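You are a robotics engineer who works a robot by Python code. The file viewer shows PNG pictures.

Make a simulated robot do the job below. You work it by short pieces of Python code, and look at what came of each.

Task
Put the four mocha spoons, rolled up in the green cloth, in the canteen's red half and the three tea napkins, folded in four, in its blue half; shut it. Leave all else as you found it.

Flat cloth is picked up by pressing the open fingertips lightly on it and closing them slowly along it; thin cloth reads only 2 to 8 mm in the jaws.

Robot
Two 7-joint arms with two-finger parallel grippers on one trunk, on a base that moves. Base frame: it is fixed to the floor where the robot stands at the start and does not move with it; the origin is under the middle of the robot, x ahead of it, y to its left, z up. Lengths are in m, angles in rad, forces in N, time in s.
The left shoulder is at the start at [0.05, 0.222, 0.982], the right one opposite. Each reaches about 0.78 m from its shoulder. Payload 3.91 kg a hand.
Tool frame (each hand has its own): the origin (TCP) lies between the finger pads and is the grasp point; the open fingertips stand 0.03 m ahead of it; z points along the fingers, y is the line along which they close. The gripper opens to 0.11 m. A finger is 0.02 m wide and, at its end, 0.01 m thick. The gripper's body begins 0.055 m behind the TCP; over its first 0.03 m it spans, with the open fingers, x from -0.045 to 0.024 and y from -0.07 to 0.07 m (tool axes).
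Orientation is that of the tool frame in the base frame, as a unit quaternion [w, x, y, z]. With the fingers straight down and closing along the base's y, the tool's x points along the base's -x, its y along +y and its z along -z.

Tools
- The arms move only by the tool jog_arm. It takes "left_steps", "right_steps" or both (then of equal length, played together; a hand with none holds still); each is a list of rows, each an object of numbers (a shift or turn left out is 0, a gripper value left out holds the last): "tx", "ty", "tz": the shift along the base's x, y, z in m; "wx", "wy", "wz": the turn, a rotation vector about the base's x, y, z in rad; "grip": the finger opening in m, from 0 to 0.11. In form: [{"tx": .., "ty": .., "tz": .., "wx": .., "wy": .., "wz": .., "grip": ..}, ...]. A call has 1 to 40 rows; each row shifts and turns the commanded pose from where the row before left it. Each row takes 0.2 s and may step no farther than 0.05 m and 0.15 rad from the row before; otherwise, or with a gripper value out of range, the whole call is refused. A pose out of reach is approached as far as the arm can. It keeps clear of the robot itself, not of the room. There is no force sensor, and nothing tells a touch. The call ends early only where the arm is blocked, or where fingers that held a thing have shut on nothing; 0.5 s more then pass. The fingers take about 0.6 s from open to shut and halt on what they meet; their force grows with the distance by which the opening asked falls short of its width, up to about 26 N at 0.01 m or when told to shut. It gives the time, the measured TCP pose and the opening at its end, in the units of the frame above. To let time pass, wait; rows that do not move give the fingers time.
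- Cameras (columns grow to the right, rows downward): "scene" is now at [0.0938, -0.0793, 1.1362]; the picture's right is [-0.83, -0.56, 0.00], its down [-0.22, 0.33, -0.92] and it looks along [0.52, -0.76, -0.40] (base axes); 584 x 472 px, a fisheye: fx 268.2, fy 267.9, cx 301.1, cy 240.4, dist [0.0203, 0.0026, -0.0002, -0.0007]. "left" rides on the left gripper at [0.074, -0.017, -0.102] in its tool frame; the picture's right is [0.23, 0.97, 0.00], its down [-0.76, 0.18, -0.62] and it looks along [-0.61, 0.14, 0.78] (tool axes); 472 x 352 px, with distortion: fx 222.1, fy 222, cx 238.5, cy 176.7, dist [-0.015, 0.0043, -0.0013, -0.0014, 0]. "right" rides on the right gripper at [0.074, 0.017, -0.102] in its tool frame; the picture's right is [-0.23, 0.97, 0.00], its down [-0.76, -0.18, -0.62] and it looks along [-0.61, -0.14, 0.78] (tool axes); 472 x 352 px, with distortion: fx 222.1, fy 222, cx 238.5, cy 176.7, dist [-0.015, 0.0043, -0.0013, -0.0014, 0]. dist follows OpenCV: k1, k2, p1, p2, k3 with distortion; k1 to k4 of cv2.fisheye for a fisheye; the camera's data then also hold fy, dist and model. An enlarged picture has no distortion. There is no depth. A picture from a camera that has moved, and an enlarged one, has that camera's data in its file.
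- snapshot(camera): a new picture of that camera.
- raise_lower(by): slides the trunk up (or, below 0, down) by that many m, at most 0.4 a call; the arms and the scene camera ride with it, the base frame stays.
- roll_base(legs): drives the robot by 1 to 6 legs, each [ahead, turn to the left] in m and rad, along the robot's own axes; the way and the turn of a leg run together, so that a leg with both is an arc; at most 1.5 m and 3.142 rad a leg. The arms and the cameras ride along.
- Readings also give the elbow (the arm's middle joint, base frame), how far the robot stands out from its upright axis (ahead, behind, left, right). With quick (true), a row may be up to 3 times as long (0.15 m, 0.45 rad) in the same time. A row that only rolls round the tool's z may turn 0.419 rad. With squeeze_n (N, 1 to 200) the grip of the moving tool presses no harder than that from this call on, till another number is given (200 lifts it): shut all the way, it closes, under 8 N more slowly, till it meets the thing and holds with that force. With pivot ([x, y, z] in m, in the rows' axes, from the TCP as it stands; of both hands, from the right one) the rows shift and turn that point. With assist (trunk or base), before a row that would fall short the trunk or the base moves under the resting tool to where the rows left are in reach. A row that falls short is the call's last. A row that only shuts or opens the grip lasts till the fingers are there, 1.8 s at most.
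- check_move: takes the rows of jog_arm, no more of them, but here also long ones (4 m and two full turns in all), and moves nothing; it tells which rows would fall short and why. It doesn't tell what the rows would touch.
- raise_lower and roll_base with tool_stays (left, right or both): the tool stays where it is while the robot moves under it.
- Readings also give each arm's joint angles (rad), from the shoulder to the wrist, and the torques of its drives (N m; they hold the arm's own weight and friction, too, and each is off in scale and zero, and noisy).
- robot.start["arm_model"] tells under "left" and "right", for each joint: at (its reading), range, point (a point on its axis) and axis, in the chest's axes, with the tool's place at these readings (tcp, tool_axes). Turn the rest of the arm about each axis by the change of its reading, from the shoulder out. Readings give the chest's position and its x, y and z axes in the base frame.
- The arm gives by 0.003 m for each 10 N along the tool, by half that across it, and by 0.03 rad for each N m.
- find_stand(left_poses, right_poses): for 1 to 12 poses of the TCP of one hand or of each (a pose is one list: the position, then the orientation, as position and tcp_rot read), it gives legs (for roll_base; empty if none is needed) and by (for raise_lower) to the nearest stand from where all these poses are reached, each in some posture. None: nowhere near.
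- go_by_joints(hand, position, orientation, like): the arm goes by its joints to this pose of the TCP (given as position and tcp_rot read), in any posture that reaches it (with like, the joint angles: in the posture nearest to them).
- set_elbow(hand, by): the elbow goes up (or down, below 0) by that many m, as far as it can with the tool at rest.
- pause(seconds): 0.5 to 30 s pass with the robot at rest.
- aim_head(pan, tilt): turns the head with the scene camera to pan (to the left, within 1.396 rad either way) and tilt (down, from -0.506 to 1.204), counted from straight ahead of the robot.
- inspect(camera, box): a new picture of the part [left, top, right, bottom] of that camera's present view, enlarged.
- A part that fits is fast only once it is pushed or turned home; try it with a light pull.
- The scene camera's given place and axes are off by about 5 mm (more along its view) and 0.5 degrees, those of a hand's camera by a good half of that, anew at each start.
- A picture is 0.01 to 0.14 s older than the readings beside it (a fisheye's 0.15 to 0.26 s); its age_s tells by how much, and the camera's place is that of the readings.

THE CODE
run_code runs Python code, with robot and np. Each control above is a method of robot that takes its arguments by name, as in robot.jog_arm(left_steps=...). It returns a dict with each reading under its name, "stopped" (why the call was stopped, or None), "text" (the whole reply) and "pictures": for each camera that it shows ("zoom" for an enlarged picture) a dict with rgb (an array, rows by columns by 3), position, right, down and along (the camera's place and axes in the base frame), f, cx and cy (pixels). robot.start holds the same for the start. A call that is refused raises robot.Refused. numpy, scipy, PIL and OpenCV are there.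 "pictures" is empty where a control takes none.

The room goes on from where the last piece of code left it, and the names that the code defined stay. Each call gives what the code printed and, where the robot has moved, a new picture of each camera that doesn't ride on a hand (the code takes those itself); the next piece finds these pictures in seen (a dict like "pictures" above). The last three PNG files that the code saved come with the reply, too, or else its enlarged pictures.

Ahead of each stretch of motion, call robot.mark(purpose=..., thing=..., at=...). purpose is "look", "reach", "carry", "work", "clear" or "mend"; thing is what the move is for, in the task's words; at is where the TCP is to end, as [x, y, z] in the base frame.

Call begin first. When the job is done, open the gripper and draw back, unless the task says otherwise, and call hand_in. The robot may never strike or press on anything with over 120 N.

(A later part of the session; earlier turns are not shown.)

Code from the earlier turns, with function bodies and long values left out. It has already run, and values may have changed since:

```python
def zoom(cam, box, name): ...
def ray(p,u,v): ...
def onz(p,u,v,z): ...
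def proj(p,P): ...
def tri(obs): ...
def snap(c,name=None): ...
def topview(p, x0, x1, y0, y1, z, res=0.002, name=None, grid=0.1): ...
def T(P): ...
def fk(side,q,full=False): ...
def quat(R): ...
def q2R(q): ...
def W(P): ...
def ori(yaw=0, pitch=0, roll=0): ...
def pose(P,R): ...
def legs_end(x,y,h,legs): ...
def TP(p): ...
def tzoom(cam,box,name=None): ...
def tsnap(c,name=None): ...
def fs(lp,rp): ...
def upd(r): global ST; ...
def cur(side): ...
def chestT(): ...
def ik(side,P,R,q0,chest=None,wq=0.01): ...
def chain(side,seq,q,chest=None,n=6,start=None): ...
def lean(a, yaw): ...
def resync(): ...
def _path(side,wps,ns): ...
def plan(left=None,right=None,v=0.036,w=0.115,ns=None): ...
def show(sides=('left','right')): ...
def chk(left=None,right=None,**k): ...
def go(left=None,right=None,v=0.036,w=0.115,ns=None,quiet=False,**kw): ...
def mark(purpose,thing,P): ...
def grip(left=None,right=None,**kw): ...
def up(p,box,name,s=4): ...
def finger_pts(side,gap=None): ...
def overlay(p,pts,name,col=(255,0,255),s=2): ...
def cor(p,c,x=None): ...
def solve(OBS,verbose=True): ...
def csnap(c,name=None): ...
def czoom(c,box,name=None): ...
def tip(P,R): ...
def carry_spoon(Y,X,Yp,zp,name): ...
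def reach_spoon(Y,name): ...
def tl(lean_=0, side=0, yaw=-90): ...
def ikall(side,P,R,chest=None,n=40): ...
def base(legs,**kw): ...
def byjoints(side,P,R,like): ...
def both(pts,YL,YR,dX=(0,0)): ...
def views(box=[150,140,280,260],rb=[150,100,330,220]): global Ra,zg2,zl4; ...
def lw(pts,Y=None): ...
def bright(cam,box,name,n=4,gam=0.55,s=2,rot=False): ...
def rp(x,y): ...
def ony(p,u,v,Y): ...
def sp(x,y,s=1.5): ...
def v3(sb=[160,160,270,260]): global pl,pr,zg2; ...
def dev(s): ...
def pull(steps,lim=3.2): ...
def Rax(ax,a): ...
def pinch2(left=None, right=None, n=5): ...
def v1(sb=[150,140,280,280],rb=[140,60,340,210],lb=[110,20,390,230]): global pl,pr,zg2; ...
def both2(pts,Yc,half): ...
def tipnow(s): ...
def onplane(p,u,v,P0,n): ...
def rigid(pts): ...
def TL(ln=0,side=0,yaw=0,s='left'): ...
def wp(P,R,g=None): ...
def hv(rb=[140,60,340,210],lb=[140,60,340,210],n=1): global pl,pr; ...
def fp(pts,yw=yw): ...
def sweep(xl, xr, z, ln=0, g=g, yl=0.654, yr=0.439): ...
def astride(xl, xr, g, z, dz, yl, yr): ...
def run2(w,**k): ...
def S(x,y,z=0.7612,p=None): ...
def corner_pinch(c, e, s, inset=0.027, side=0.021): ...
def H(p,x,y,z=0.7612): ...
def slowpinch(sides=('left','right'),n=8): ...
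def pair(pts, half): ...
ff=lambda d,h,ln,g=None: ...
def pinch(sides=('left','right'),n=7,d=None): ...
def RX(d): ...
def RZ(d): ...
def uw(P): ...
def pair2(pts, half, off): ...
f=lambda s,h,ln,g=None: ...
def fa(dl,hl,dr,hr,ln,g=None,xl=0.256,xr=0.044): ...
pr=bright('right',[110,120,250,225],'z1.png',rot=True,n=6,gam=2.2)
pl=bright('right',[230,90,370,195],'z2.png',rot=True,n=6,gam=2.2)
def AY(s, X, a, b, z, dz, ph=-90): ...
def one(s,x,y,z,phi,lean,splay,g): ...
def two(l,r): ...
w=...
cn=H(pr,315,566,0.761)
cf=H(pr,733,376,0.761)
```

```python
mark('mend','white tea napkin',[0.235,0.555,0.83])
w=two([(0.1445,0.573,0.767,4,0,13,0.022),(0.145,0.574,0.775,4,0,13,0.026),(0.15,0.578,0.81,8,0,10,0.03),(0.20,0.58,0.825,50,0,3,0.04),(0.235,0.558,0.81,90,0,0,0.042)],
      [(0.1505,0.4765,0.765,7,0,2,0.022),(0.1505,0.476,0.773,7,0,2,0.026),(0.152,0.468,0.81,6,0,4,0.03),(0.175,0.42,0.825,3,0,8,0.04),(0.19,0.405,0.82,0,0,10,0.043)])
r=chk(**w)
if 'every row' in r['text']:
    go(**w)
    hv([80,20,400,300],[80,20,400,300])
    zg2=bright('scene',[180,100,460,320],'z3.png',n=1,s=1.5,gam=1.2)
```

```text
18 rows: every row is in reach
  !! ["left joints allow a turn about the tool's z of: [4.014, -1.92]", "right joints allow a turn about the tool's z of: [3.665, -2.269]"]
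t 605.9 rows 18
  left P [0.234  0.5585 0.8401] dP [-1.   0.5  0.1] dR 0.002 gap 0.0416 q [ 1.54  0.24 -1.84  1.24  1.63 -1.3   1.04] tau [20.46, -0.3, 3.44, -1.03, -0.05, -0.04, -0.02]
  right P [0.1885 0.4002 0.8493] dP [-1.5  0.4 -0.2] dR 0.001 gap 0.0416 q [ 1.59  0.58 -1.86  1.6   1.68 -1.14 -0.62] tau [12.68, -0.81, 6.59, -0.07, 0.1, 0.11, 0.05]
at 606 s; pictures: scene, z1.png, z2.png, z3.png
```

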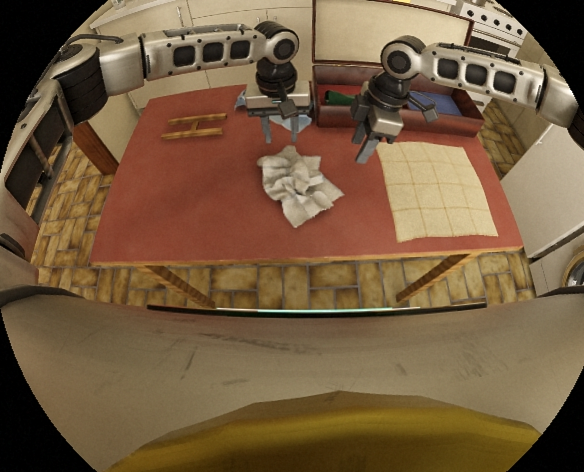

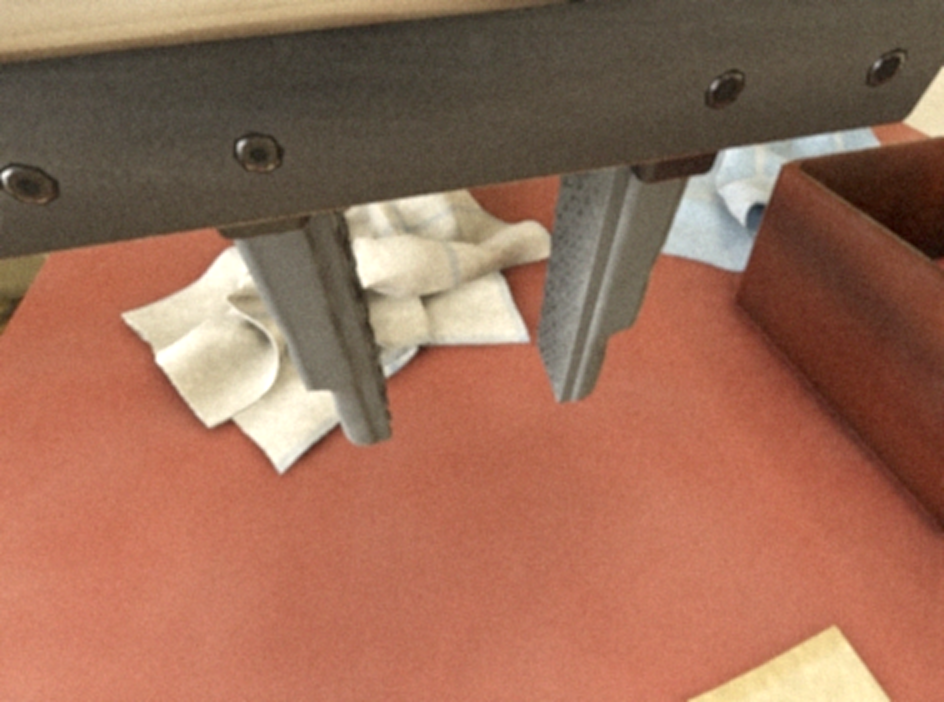

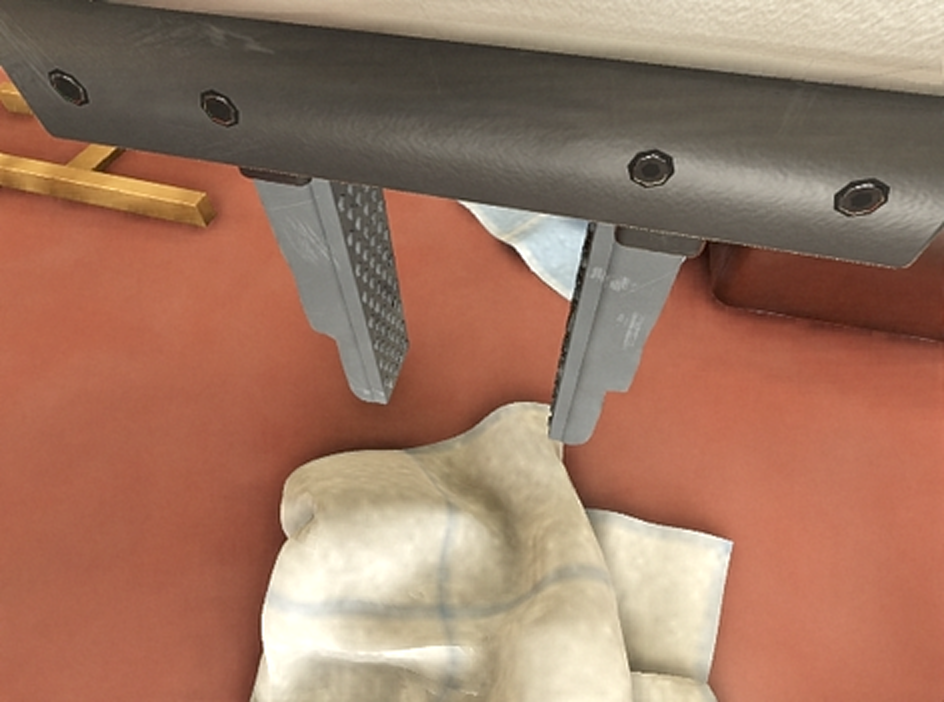

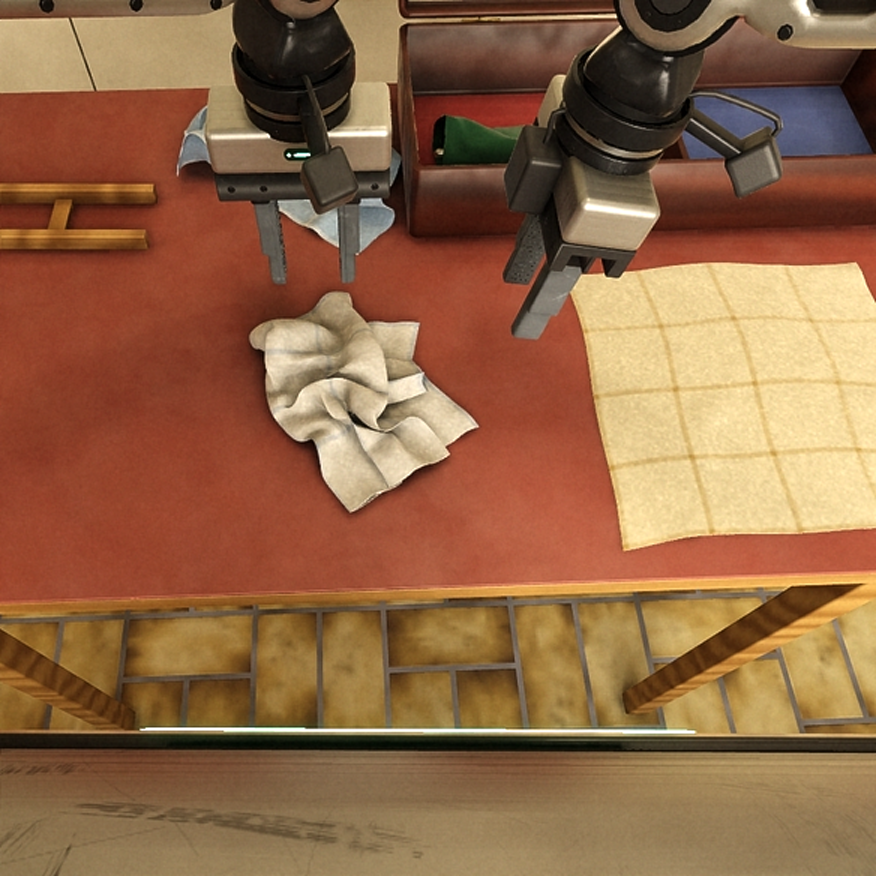

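```python
def rot_uv(p,x,y):
    h,w_=p['rgb'].shape[:2]; return (w_-1-x,h-1-y)
print(H(pl,731,541,0.761),H(pr,528,342,0.761),S(419,322))
for z in (0.762,0.77,0.775,0.78):
    print(z,'archtop',H(pl,525,402,z),H(pr,530,222,z),S(335,292,z))
print('corner',H(pr,552,256,0.762),H(pl,562,455,0.762),'left foot',H(pl,450,440,0.763),H(pl,410,450,0.763),'inner edge',H(pl,590,510,0.761),H(pr,502,270,0.761))
```

```text
[0.2278 0.4745 0.761 ] [0.2273 0.4748 0.761 ] [0.2262 0.4743 0.7612]
0.762 archtop [0.261  0.5454 0.762 ] [0.2565 0.5655 0.762 ] [0.2609 0.5446 0.762 ]
0.77 archtop [0.2565 0.5452 0.77  ] [0.2526 0.5537 0.77  ] [0.2531 0.5443 0.77  ]
0.775 archtop [0.2536 0.545  0.775 ] [0.2502 0.5464 0.775 ] [0.2482 0.5441 0.775 ]
0.78 archtop [0.2508 0.5449 0.78  ] [0.2477 0.539  0.78  ] [0.2433 0.5439 0.78  ]
corner [0.2579 0.5312 0.762 ] [0.2437 0.5295 0.762 ] left foot [0.2399 0.5681 0.763 ] [0.2333 0.5805 0.763 ] inner edge [0.2275 0.5182 0.761 ] [0.2299 0.5281 0.761 ]
at 606 s; pictures: none, as the robot has not moved
```

```python
mark('mend','white tea napkin',[0.243,0.546,0.79])
go(left=[one('left',0.243,0.546,0.775,90,0,0,0.042),one('left',0.243,0.546,0.7612,90,0,0,0.042)],ns=[2,2])
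pinch(('left',),4,d={'left':np.array([0,-0.003,0.0])})
hv([80,20,400,300],[140,60,340,210])
```

```text
!! ["left joints allow a turn about the tool's z of: [3.84, -1.92]"]
t 607.2 rows 4
  left P [0.2417 0.5469 0.7913] dP [-1.3  0.9  0.1] dR 0.003 gap 0.0416 q [ 1.44  0.16 -1.85  1.09  1.59 -1.25  0.98] tau [20.86, -0.1, 3.27, -0.27, -0.05, 0.04, 0.12]
  !! ["left joints allow a turn about the tool's z of: [3.84, -1.92]"]
  left P [0.2417 0.5444 0.7916] dP [-1.3  1.4  0.4] dR 0.003 gap 0.0021 q [ 1.44  0.15 -1.84  1.08  1.59 -1.25  0.99] tau [21.21, -0.44, 3.24, -0.57, 0.02, -0.05, 0.01]
pinch times 607.2 614.2 614.5
at 615 s; pictures: scene, z1.png, z2.png
```

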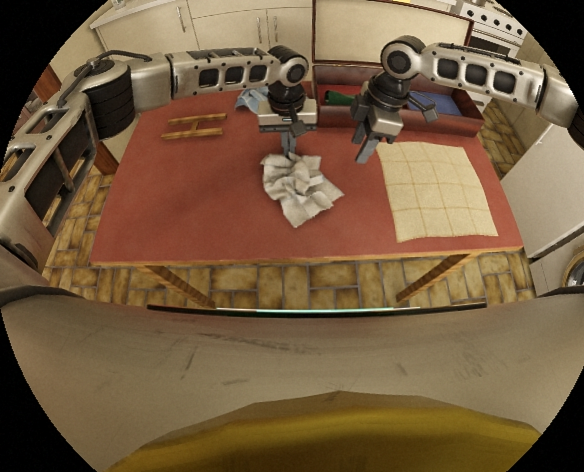

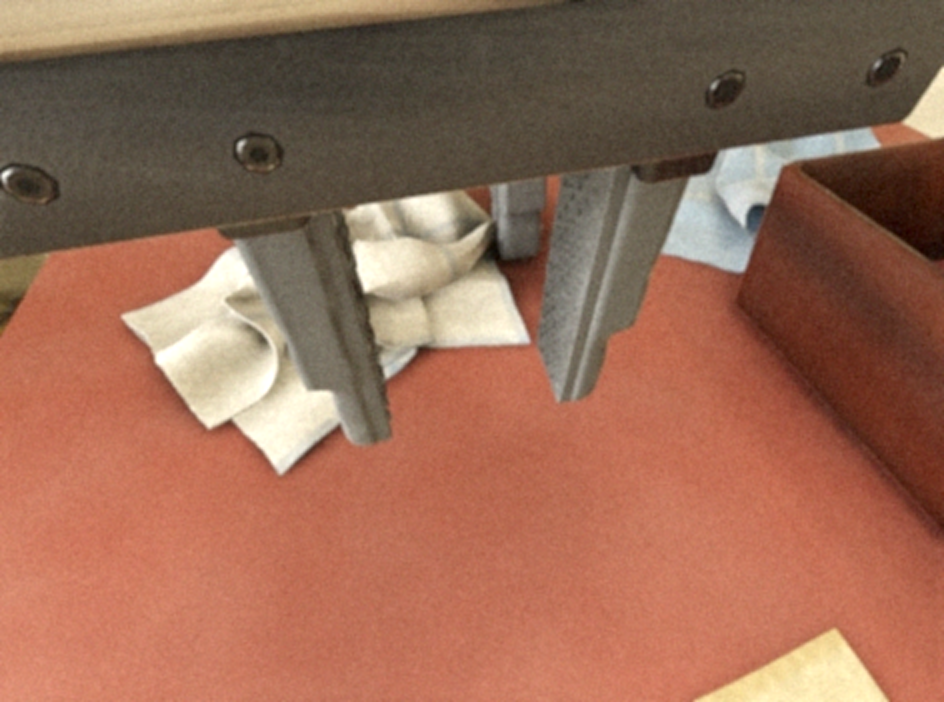

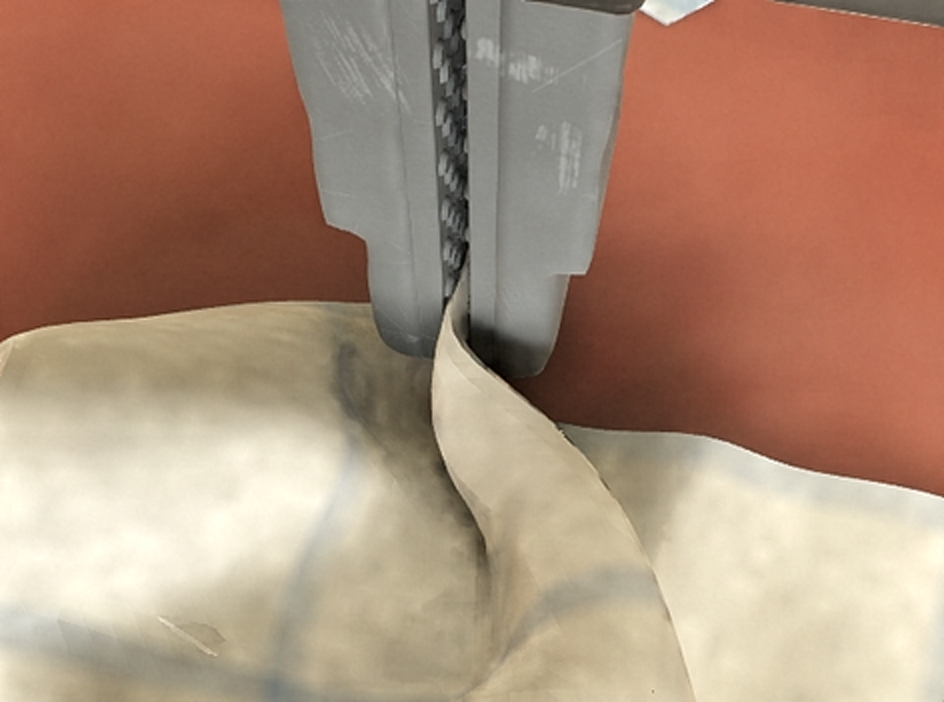

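```python
mark('mend','white tea napkin',[0.225,0.67,0.86])
w=two([(0.243,0.555,0.80,80,0,0,0.0),(0.235,0.61,0.84,40,0,15,0.0),(0.225,0.665,0.835,0,0,30,0.0)],
      [(0.19,0.41,0.82,0,0,9,0.043),(0.195,0.44,0.815,0,0,4,0.043),(0.20,0.485,0.80,0,0,0,0.043)])
r=chk(**w)
if 'every row' in r['text']:
    go(**w)
    hv([80,20,400,300],[80,20,400,300])
    zg2=bright('scene',[180,100,460,320],'z3.png',n=1,s=1.5,gam=1.2)
```

```text
16 rows: every row is in reach
  !! ["left joints allow a turn about the tool's z of: [1.92, -4.363]", "right joints allow a turn about the tool's z of: [3.491, -2.443]"]
t 618.3 rows 16
  left P [0.2238 0.6811 0.8618] dP [-1.2  1.1  0.8] dR 0.004 gap 0.0021 q [ 1.39  0.84 -1.6   1.51  1.9  -1.08 -1.  ] tau [18.15, 0.3, 4.11, 0.45, 0.33, 0.27, 0.01]
  right P [0.1989 0.4863 0.8303] dP [-1.1  1.3  0.3] dR 0.003 gap 0.0416 q [ 1.57  0.2  -1.91  1.35  1.65 -1.25 -0.47] tau [13.8, -0.12, 5.56, -0.63, -0.14, -0.05, 0.03]
at 618 s; pictures: scene, z1.png, z2.png, z3.png
```

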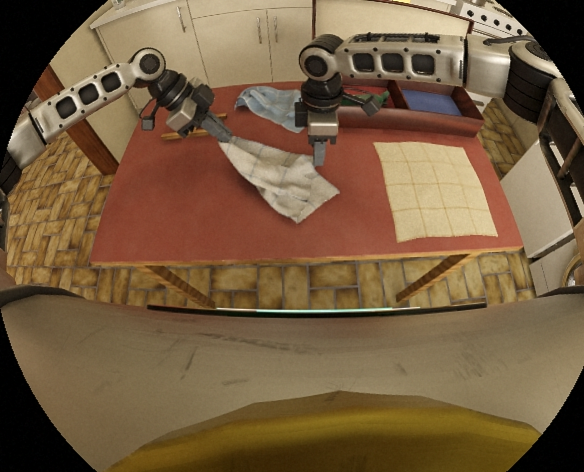

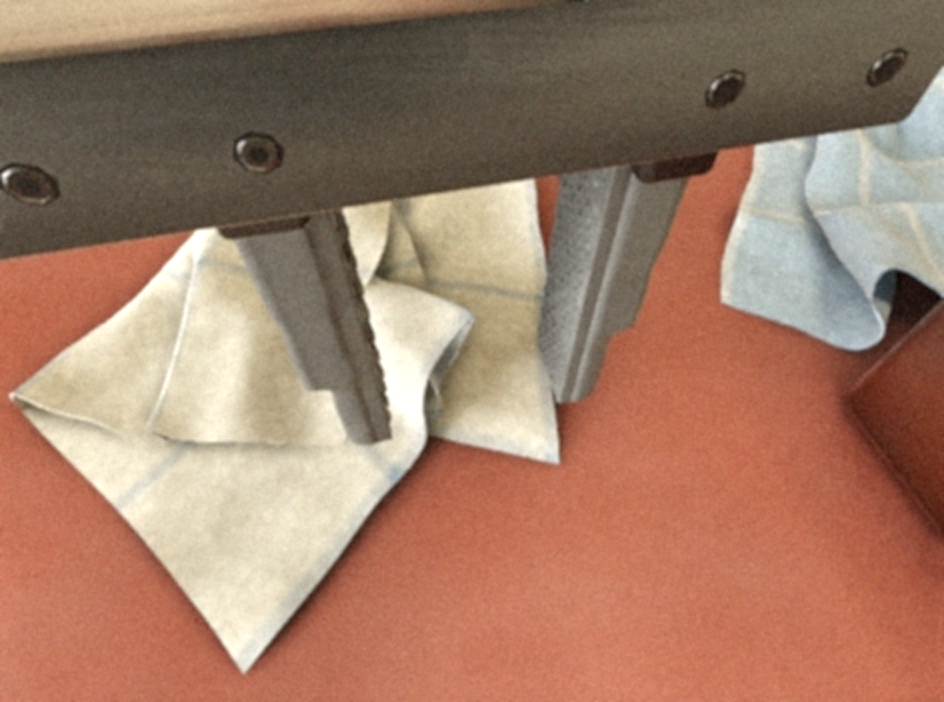

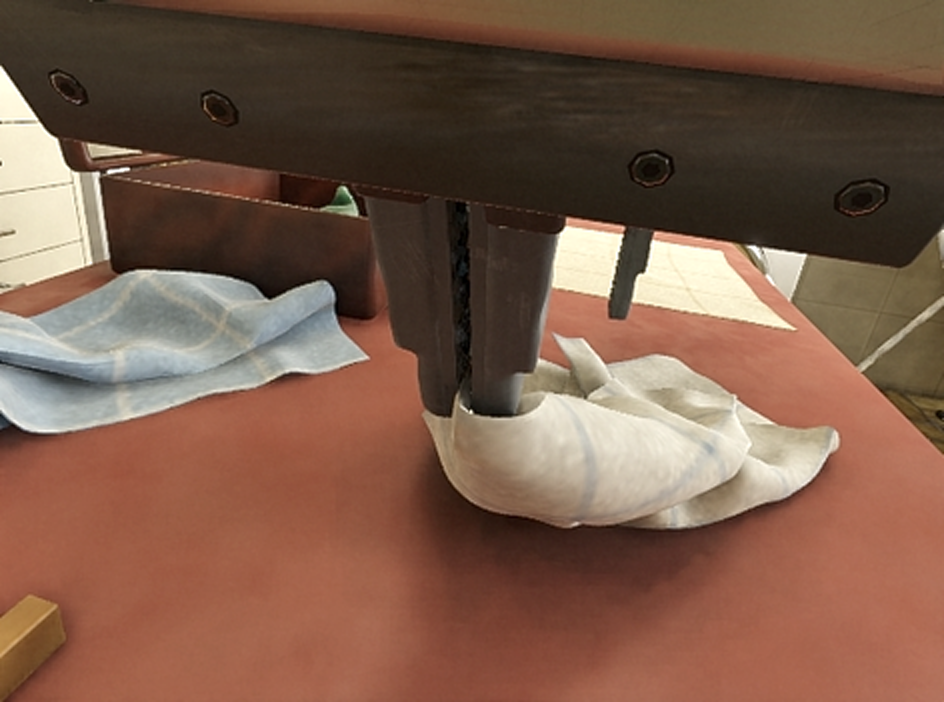

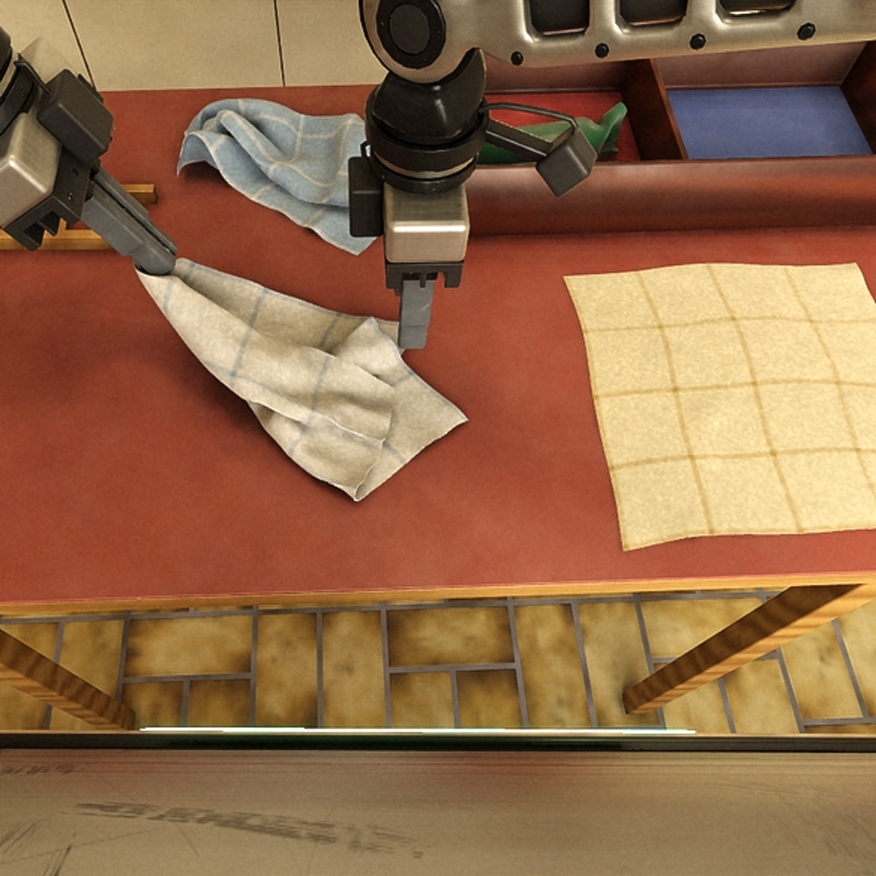

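```python
c=H(pr,559,463,0.761); e=H(pr,541,297,0.761); h=H(pr,432,437,0.761)
print(c,e,h, 'ridge',H(pr,472,318,0.78),S(372,318,0.78))
```

```text
[0.2251 0.4767 0.761 ] [0.2403 0.544  0.761 ] [0.1871 0.4949 0.761 ] ridge [0.208  0.5259 0.78  ] [0.2151 0.5143 0.78  ]
at 618 s; pictures: none, as the robot has not moved
```

```python
e=np.array([0.22,0.975]); n=np.array([-0.975,0.22]); P=c[:2]+0.028*e+0.009*n
mark('mend','white tea napkin',[P[0],P[1],0.79])
w=dict(right=[one('right',P[0]+0.004,P[1]-0.006,0.80,-102,0,0,0.04),one('right',P[0]+0.004,P[1],0.77,-102,0,0,0.04),one('right',P[0],P[1],0.7595,-102,0,0,0.04)])
r=chk(**w)
if 'every row' in r['text']:
    go(**w,ns=[7,2,2]) if False else go(**w)
    hv([80,20,400,300],[80,20,400,300])
```

```text
19 rows: every row is in reach
  !! ["right joints allow a turn about the tool's z of: [1.745, -4.189]"]
t 622.6 rows 19
  right P [0.2215 0.5069 0.7915] dP [-0.9  0.9  2. ] dR 0.005 gap 0.0388 q [ 1.5   0.06 -1.96  1.11  1.68 -1.18  1.21] tau [11.6, -0.38, 4.28, 0.13, 0.08, 0.09, -0.02]
at 623 s; pictures: scene, z1.png, z2.png
```

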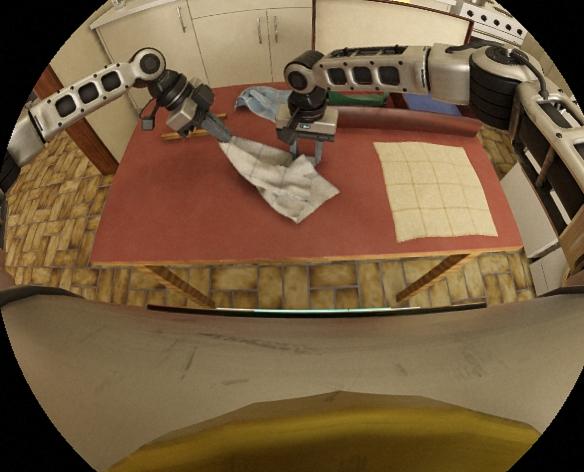

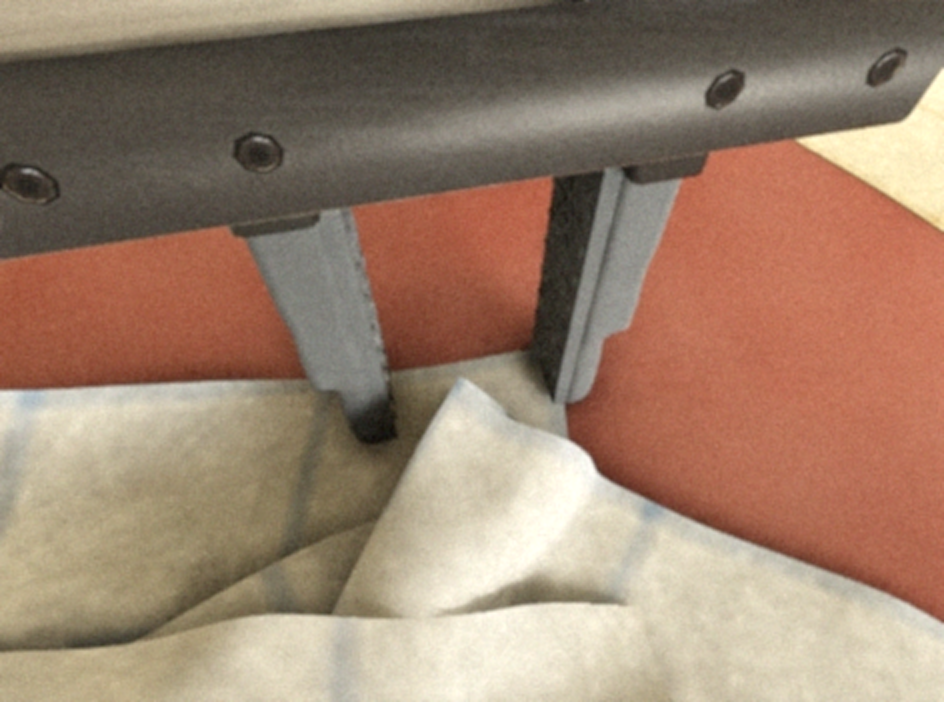

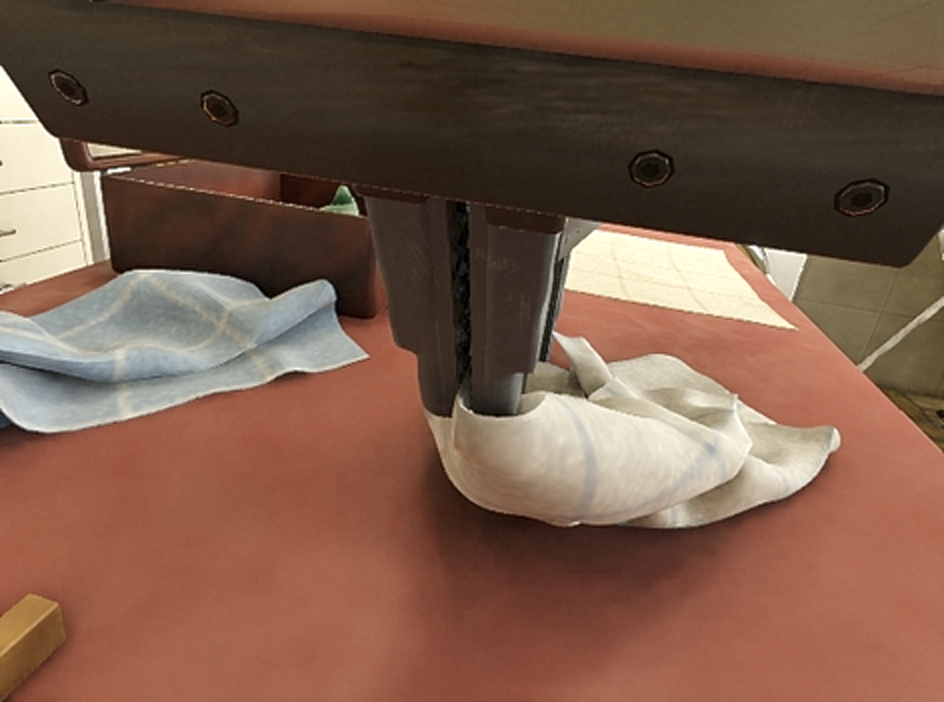

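```python
pinch(('right',),6,d={'right':np.array([0.006,0.006,0.0])})
hv([140,60,340,210],[80,20,400,300])
```

```text
!! ["right joints allow a turn about the tool's z of: [1.745, -4.189]"]
  right P [0.2267 0.5122 0.7915] dP [-1.7  0.2  2. ] dR 0.002 gap 0.0021 q [ 1.5   0.03 -1.98  1.06  1.72 -1.18  1.18] tau [11.82, -0.83, 4.26, -0.41, -0.05, 0.36, 0.0]
pinch times 622.6 629.8 630.1
at 630 s; pictures: scene, z1.png, z2.png
```

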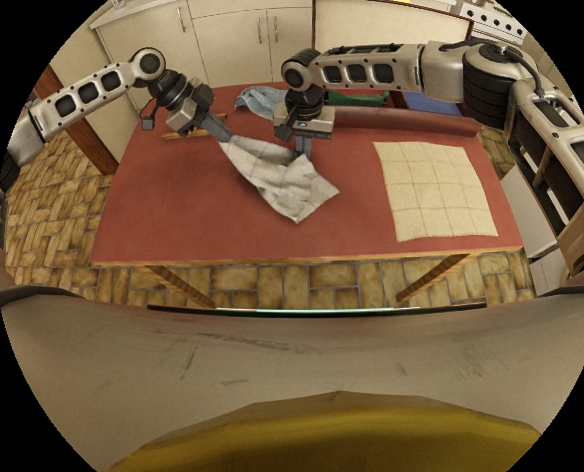

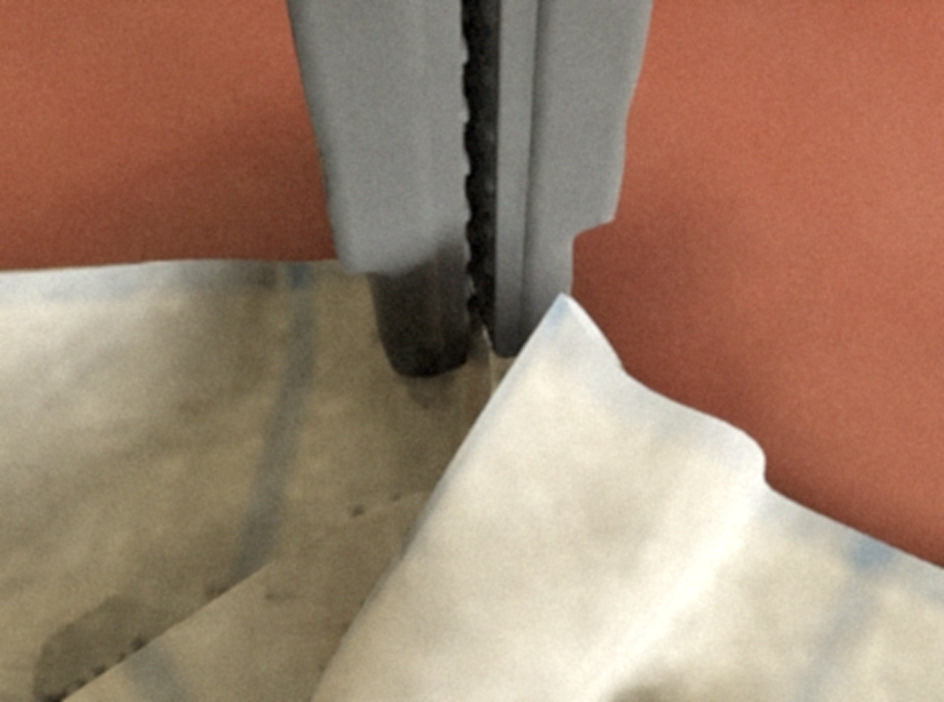

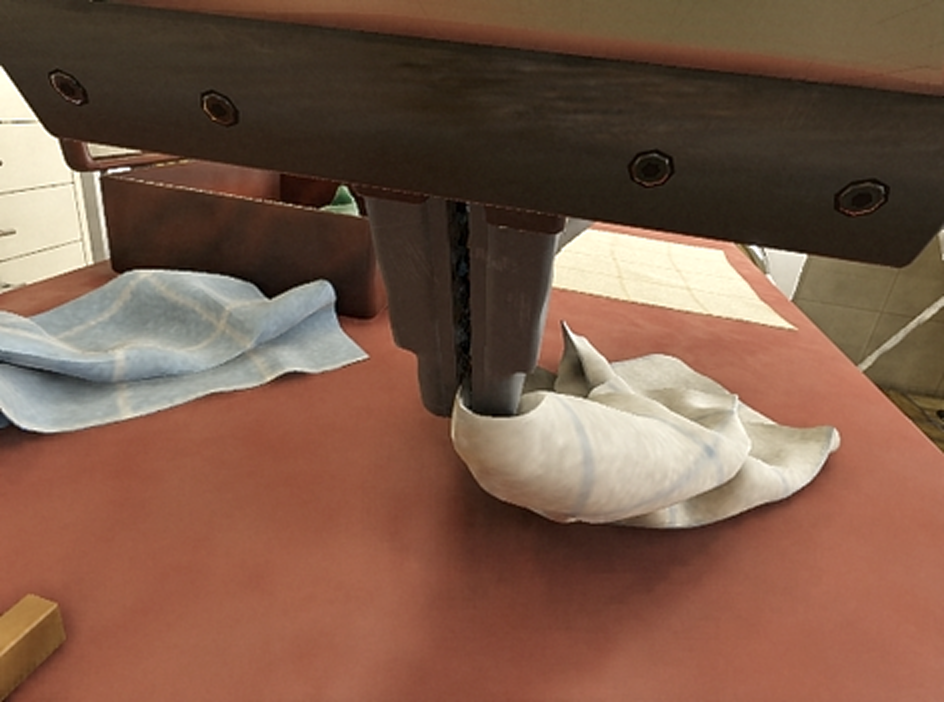

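```python
mark('mend','white tea napkin',[0.08,0.54,1.05])
w=two([(0.215,0.655,0.86,0,0,35,0.0),(0.16,0.635,0.94,0,0,42,0.0),(0.07,0.622,1.025,0,0,45,0.0)],
      [(0.22,0.50,0.83,-65,0,8,0.0),(0.16,0.472,0.94,-15,0,35,0.0),(0.07,0.458,1.025,0,0,45,0.0)])
r=chk(**w)
if 'every row' in r['text']:
    go(**w)
    hv([40,20,440,320],[40,20,440,320])
    zg2=bright('scene',[130,20,470,290],'z3.png',n=1,s=1.5,gam=1.2)
```

```text
19 rows: every row is in reach
  !! ["left joints allow a turn about the tool's z of: [2.443, -3.665]", "right joints allow a turn about the tool's z of: [4.189, -2.618]"]
t 634.4 rows 19
  left P [0.0689 0.6441 1.0466] dP [-1.1  0.9  0.4] dR 0.006 gap 0.0021 q [ 1.64  1.21 -1.4   2.22  2.14 -1.06 -0.58] tau [10.79, -0.58, 3.83, -1.33, 0.46, 0.61, -0.03]
  right P [0.0692 0.4369 1.0466] dP [-0.8  0.1  0.4] dR 0.005 gap 0.0021 q [ 1.72  1.02 -1.5   2.16  2.13 -0.99 -0.55] tau [8.57, -0.97, 6.09, -0.45, 0.28, 0.58, 0.04]
at 636 s; pictures: scene, z1.png, z2.png, z3.png
```

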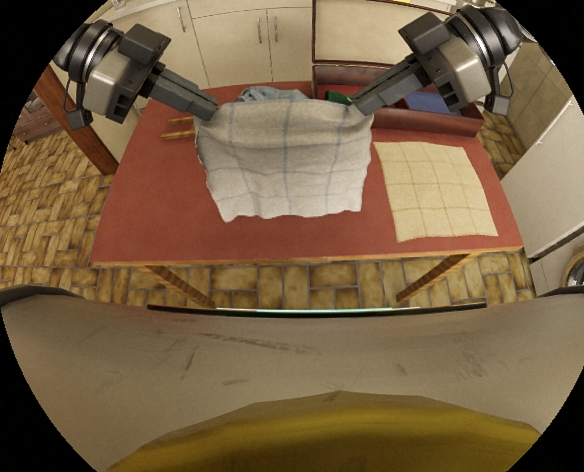

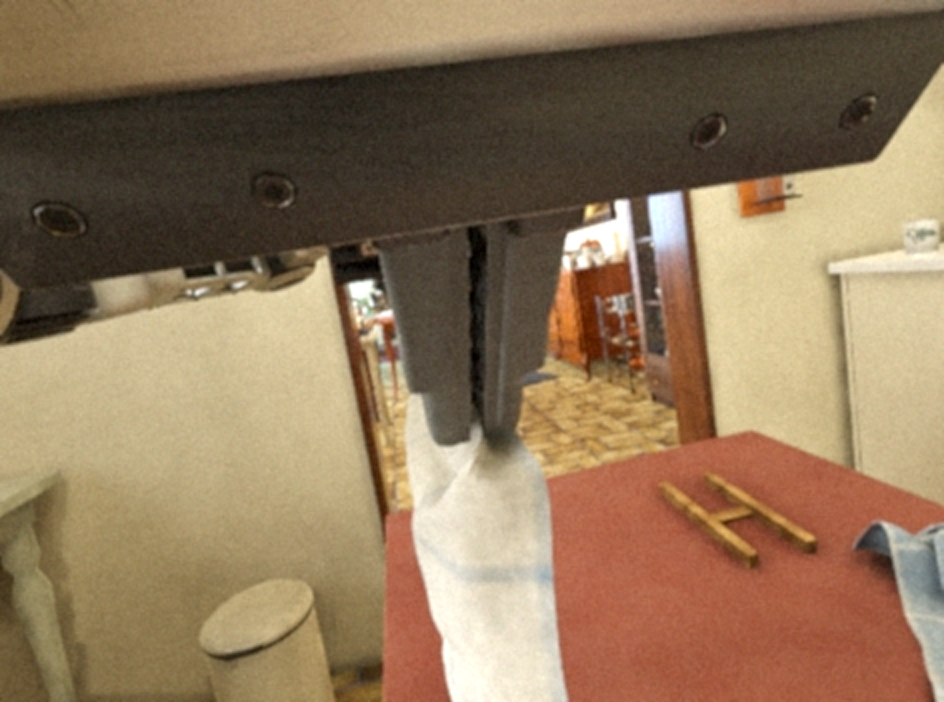

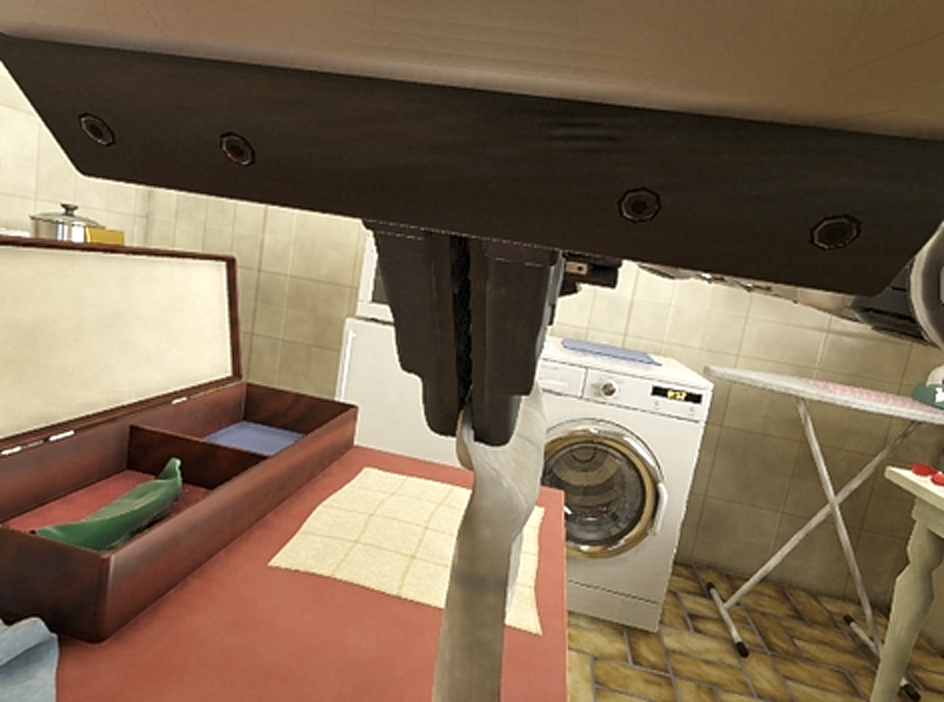

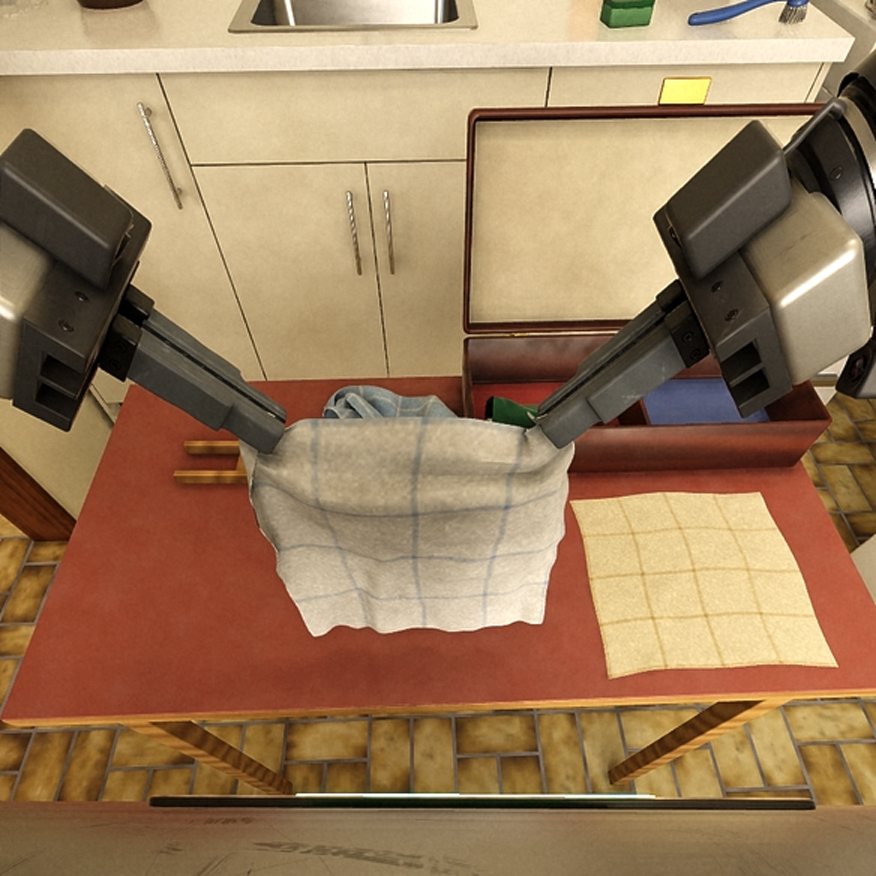

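```python
def Sx(x,y,X,p=None):
    a=S(x,y,0.76,p); b=S(x,y,0.9,p); t=(X-a[0])/(b[0]-a[0]); return a+t*(b-a)
for x,y in [(313,636),(425,630),(543,622),(420,420),(417,515),(418,558),(420,597)]:
    print((x,y),Sx(x,y,0.07),Sx(x,y,0.06))
```

```text
(313, 636) [0.07   0.6691 0.7726] [0.06   0.6635 0.7902]
(425, 630) [0.07   0.5425 0.779 ] [0.06   0.542  0.7964]
(543, 622) [0.07   0.4124 0.7893] [0.06   0.4171 0.8062]
(420, 420) [0.07   0.5359 1.0307] [0.06   0.5356 1.038 ]
(417, 515) [0.07   0.5419 0.9534] [0.06   0.5414 0.9638]
(418, 558) [0.07   0.5438 0.9031] [0.06   0.5432 0.9155]
(420, 597) [0.07   0.5449 0.844 ] [0.06   0.5443 0.8587]
at 636 s; pictures: none, as the robot has not moved
```

```python
mark('mend','white tea napkin',[0.272,0.54,0.80])
path=[(0.03,1.018),(0.05,0.999),(0.10,0.96),(0.185,0.88)]
l=[(x,0.625,z,0,0,48,0.0) for x,z in path]+[(0.24,0.625,0.822,0,0,48,0.0),(0.268,0.625,0.79,0,0,48,0.0),(0.274,0.625,0.776,0,0,48,0.0)]
r_=[(x,0.455,z,0,0,s,0.0) for (x,z),s in zip(path,(48,48,45,35))]+[(0.24,0.455,0.822,-35,0,18,0.0),(0.268,0.455,0.785,-75,0,4,0.0),(0.274,0.455,0.768,-90,0,0,0.0)]
w=two(l,r_)
r=chk(**w)
if 'every row' in r['text']:
    go(**w,v=0.028)
    hv([80,20,400,300],[80,20,400,300])
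    zg2=bright('scene',[160,100,440,320],'z3.png',n=1,s=1.5,gam=1.2)
```

```text
25 rows: every row is in reach
  !! ["left joints allow a turn about the tool's z of: [1.571, -4.712]", "right joints allow a turn about the tool's z of: [2.269, -3.665]"]
t 642.4 rows 27
  left P [0.2728 0.6476 0.7967] dP [-1.2  0.3  0.6] dR 0.003 gap 0.0021 q [ 1.14  0.61 -1.46  1.02  2.22 -1.03 -1.49] tau [20.16, 1.3, 3.4, 1.0, 0.72, 0.07, 0.04]
  right P [0.2722 0.4553 0.7977] dP [-1.8  0.3 -0.3] dR 0.007 gap 0.0021 q [ 1.5   0.08 -1.98  0.89  1.78 -1.2   0.75] tau [14.36, -0.79, 4.4, -1.21, -0.08, 0.0, 0.06]
at 642 s; pictures: scene, z1.png, z2.png, z3.png
```

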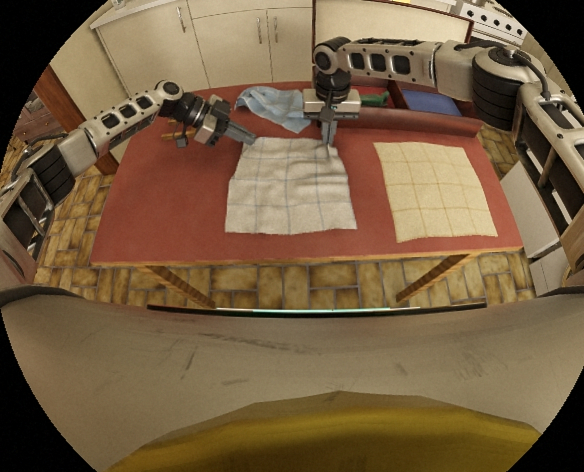

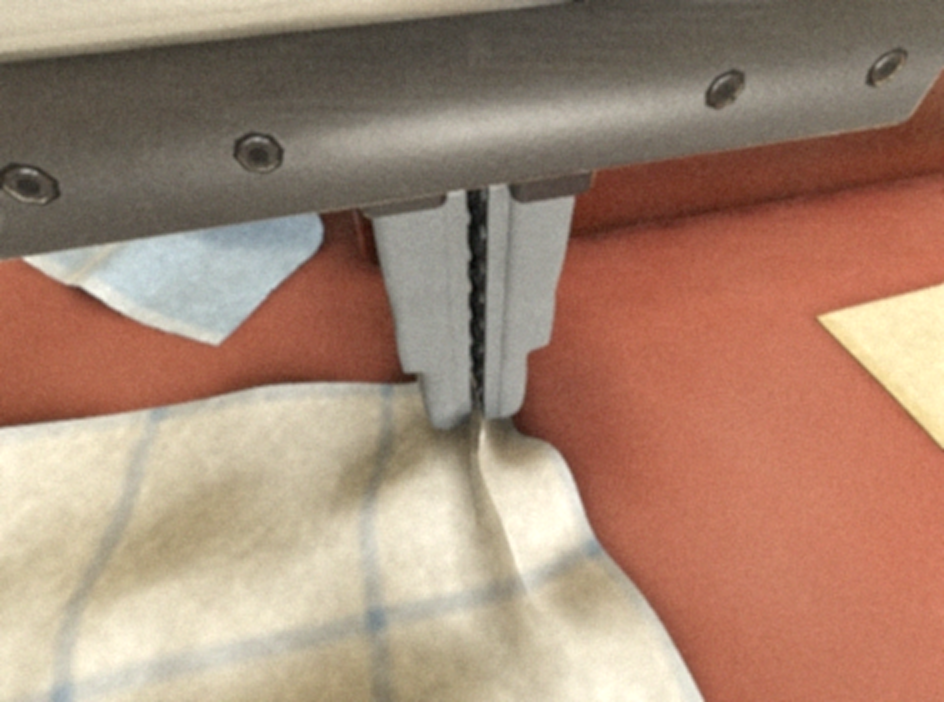

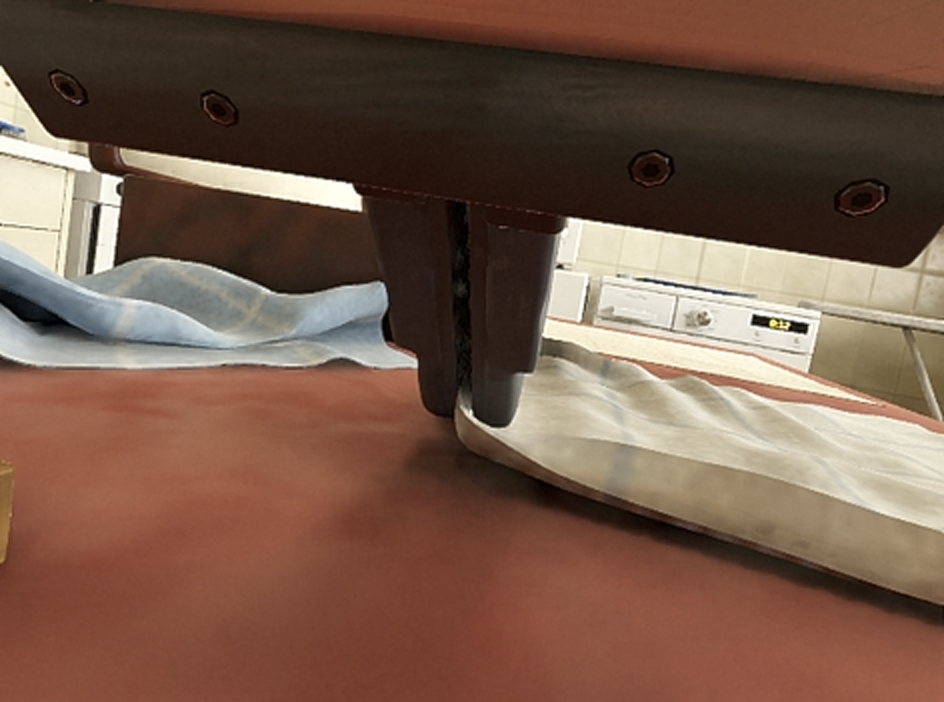

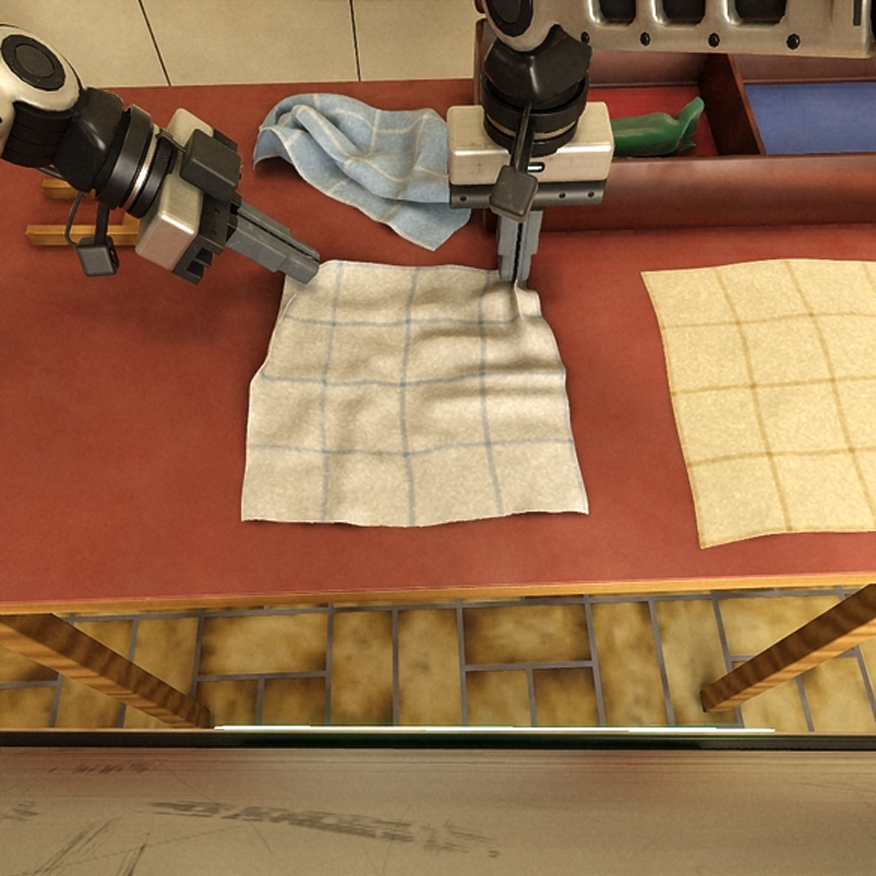

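```python
mark('mend','white tea napkin',[0.272,0.54,0.80])
L=[one('left',0.275,0.626,0.775,0,0,46,0.0),one('left',0.276,0.627,0.773,0,0,44,0.0),one('left',0.274,0.629,0.771,0,0,42,0.016),one('left',0.272,0.632,0.770,0,0,40,0.022),one('left',0.27,0.645,0.7692,0,0,37,0.024),one('left',0.27,0.660,0.7685,0,0,33,0.024),one('left',0.27,0.675,0.768,0,0,30,0.024),one('left',0.268,0.685,0.768,0,0,27,0.024)]
R=[AY('right',0.275,0.455,0.455,0.763,0),AY('right',0.276,0.455,0.455,0.7608,0)]+[AY('right',0.276,0.455-g,0.455,0.7606,0) for g in (0.013,0.02,0.028,0.035,0.041,0.044)]
go(left=L,right=R,ns=[1]*8)
hv([80,20,400,300],[80,20,400,300])
zg2=bright('scene',[160,100,440,320],'z3.png',n=1,s=1.5,gam=1.2)
```

```text
!! ["left joints allow a turn about the tool's z of: [1.745, -4.538]", "right joints allow a turn about the tool's z of: [2.269, -3.665]"]
t 644.5 rows 8
  left P [0.2669 0.6996 0.7949] dP [-1.1  1.   0.2] dR 0.006 gap 0.0245 q [ 1.33  0.68 -1.69  1.16  1.96 -1.04 -1.22] tau [20.23, 0.21, 3.79, -0.61, 0.42, 0.15, 0.0]
  right P [0.2754 0.4336 0.7916] dP [-0.6  0.6  1. ] dR 0.004 gap 0.0441 q [ 1.48  0.13 -1.97  0.9   1.77 -1.19  0.71] tau [13.56, 0.03, 3.98, -0.83, -0.13, -0.05, 0.01]
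at 644 s; pictures: scene, z1.png, z2.png, z3.png
```

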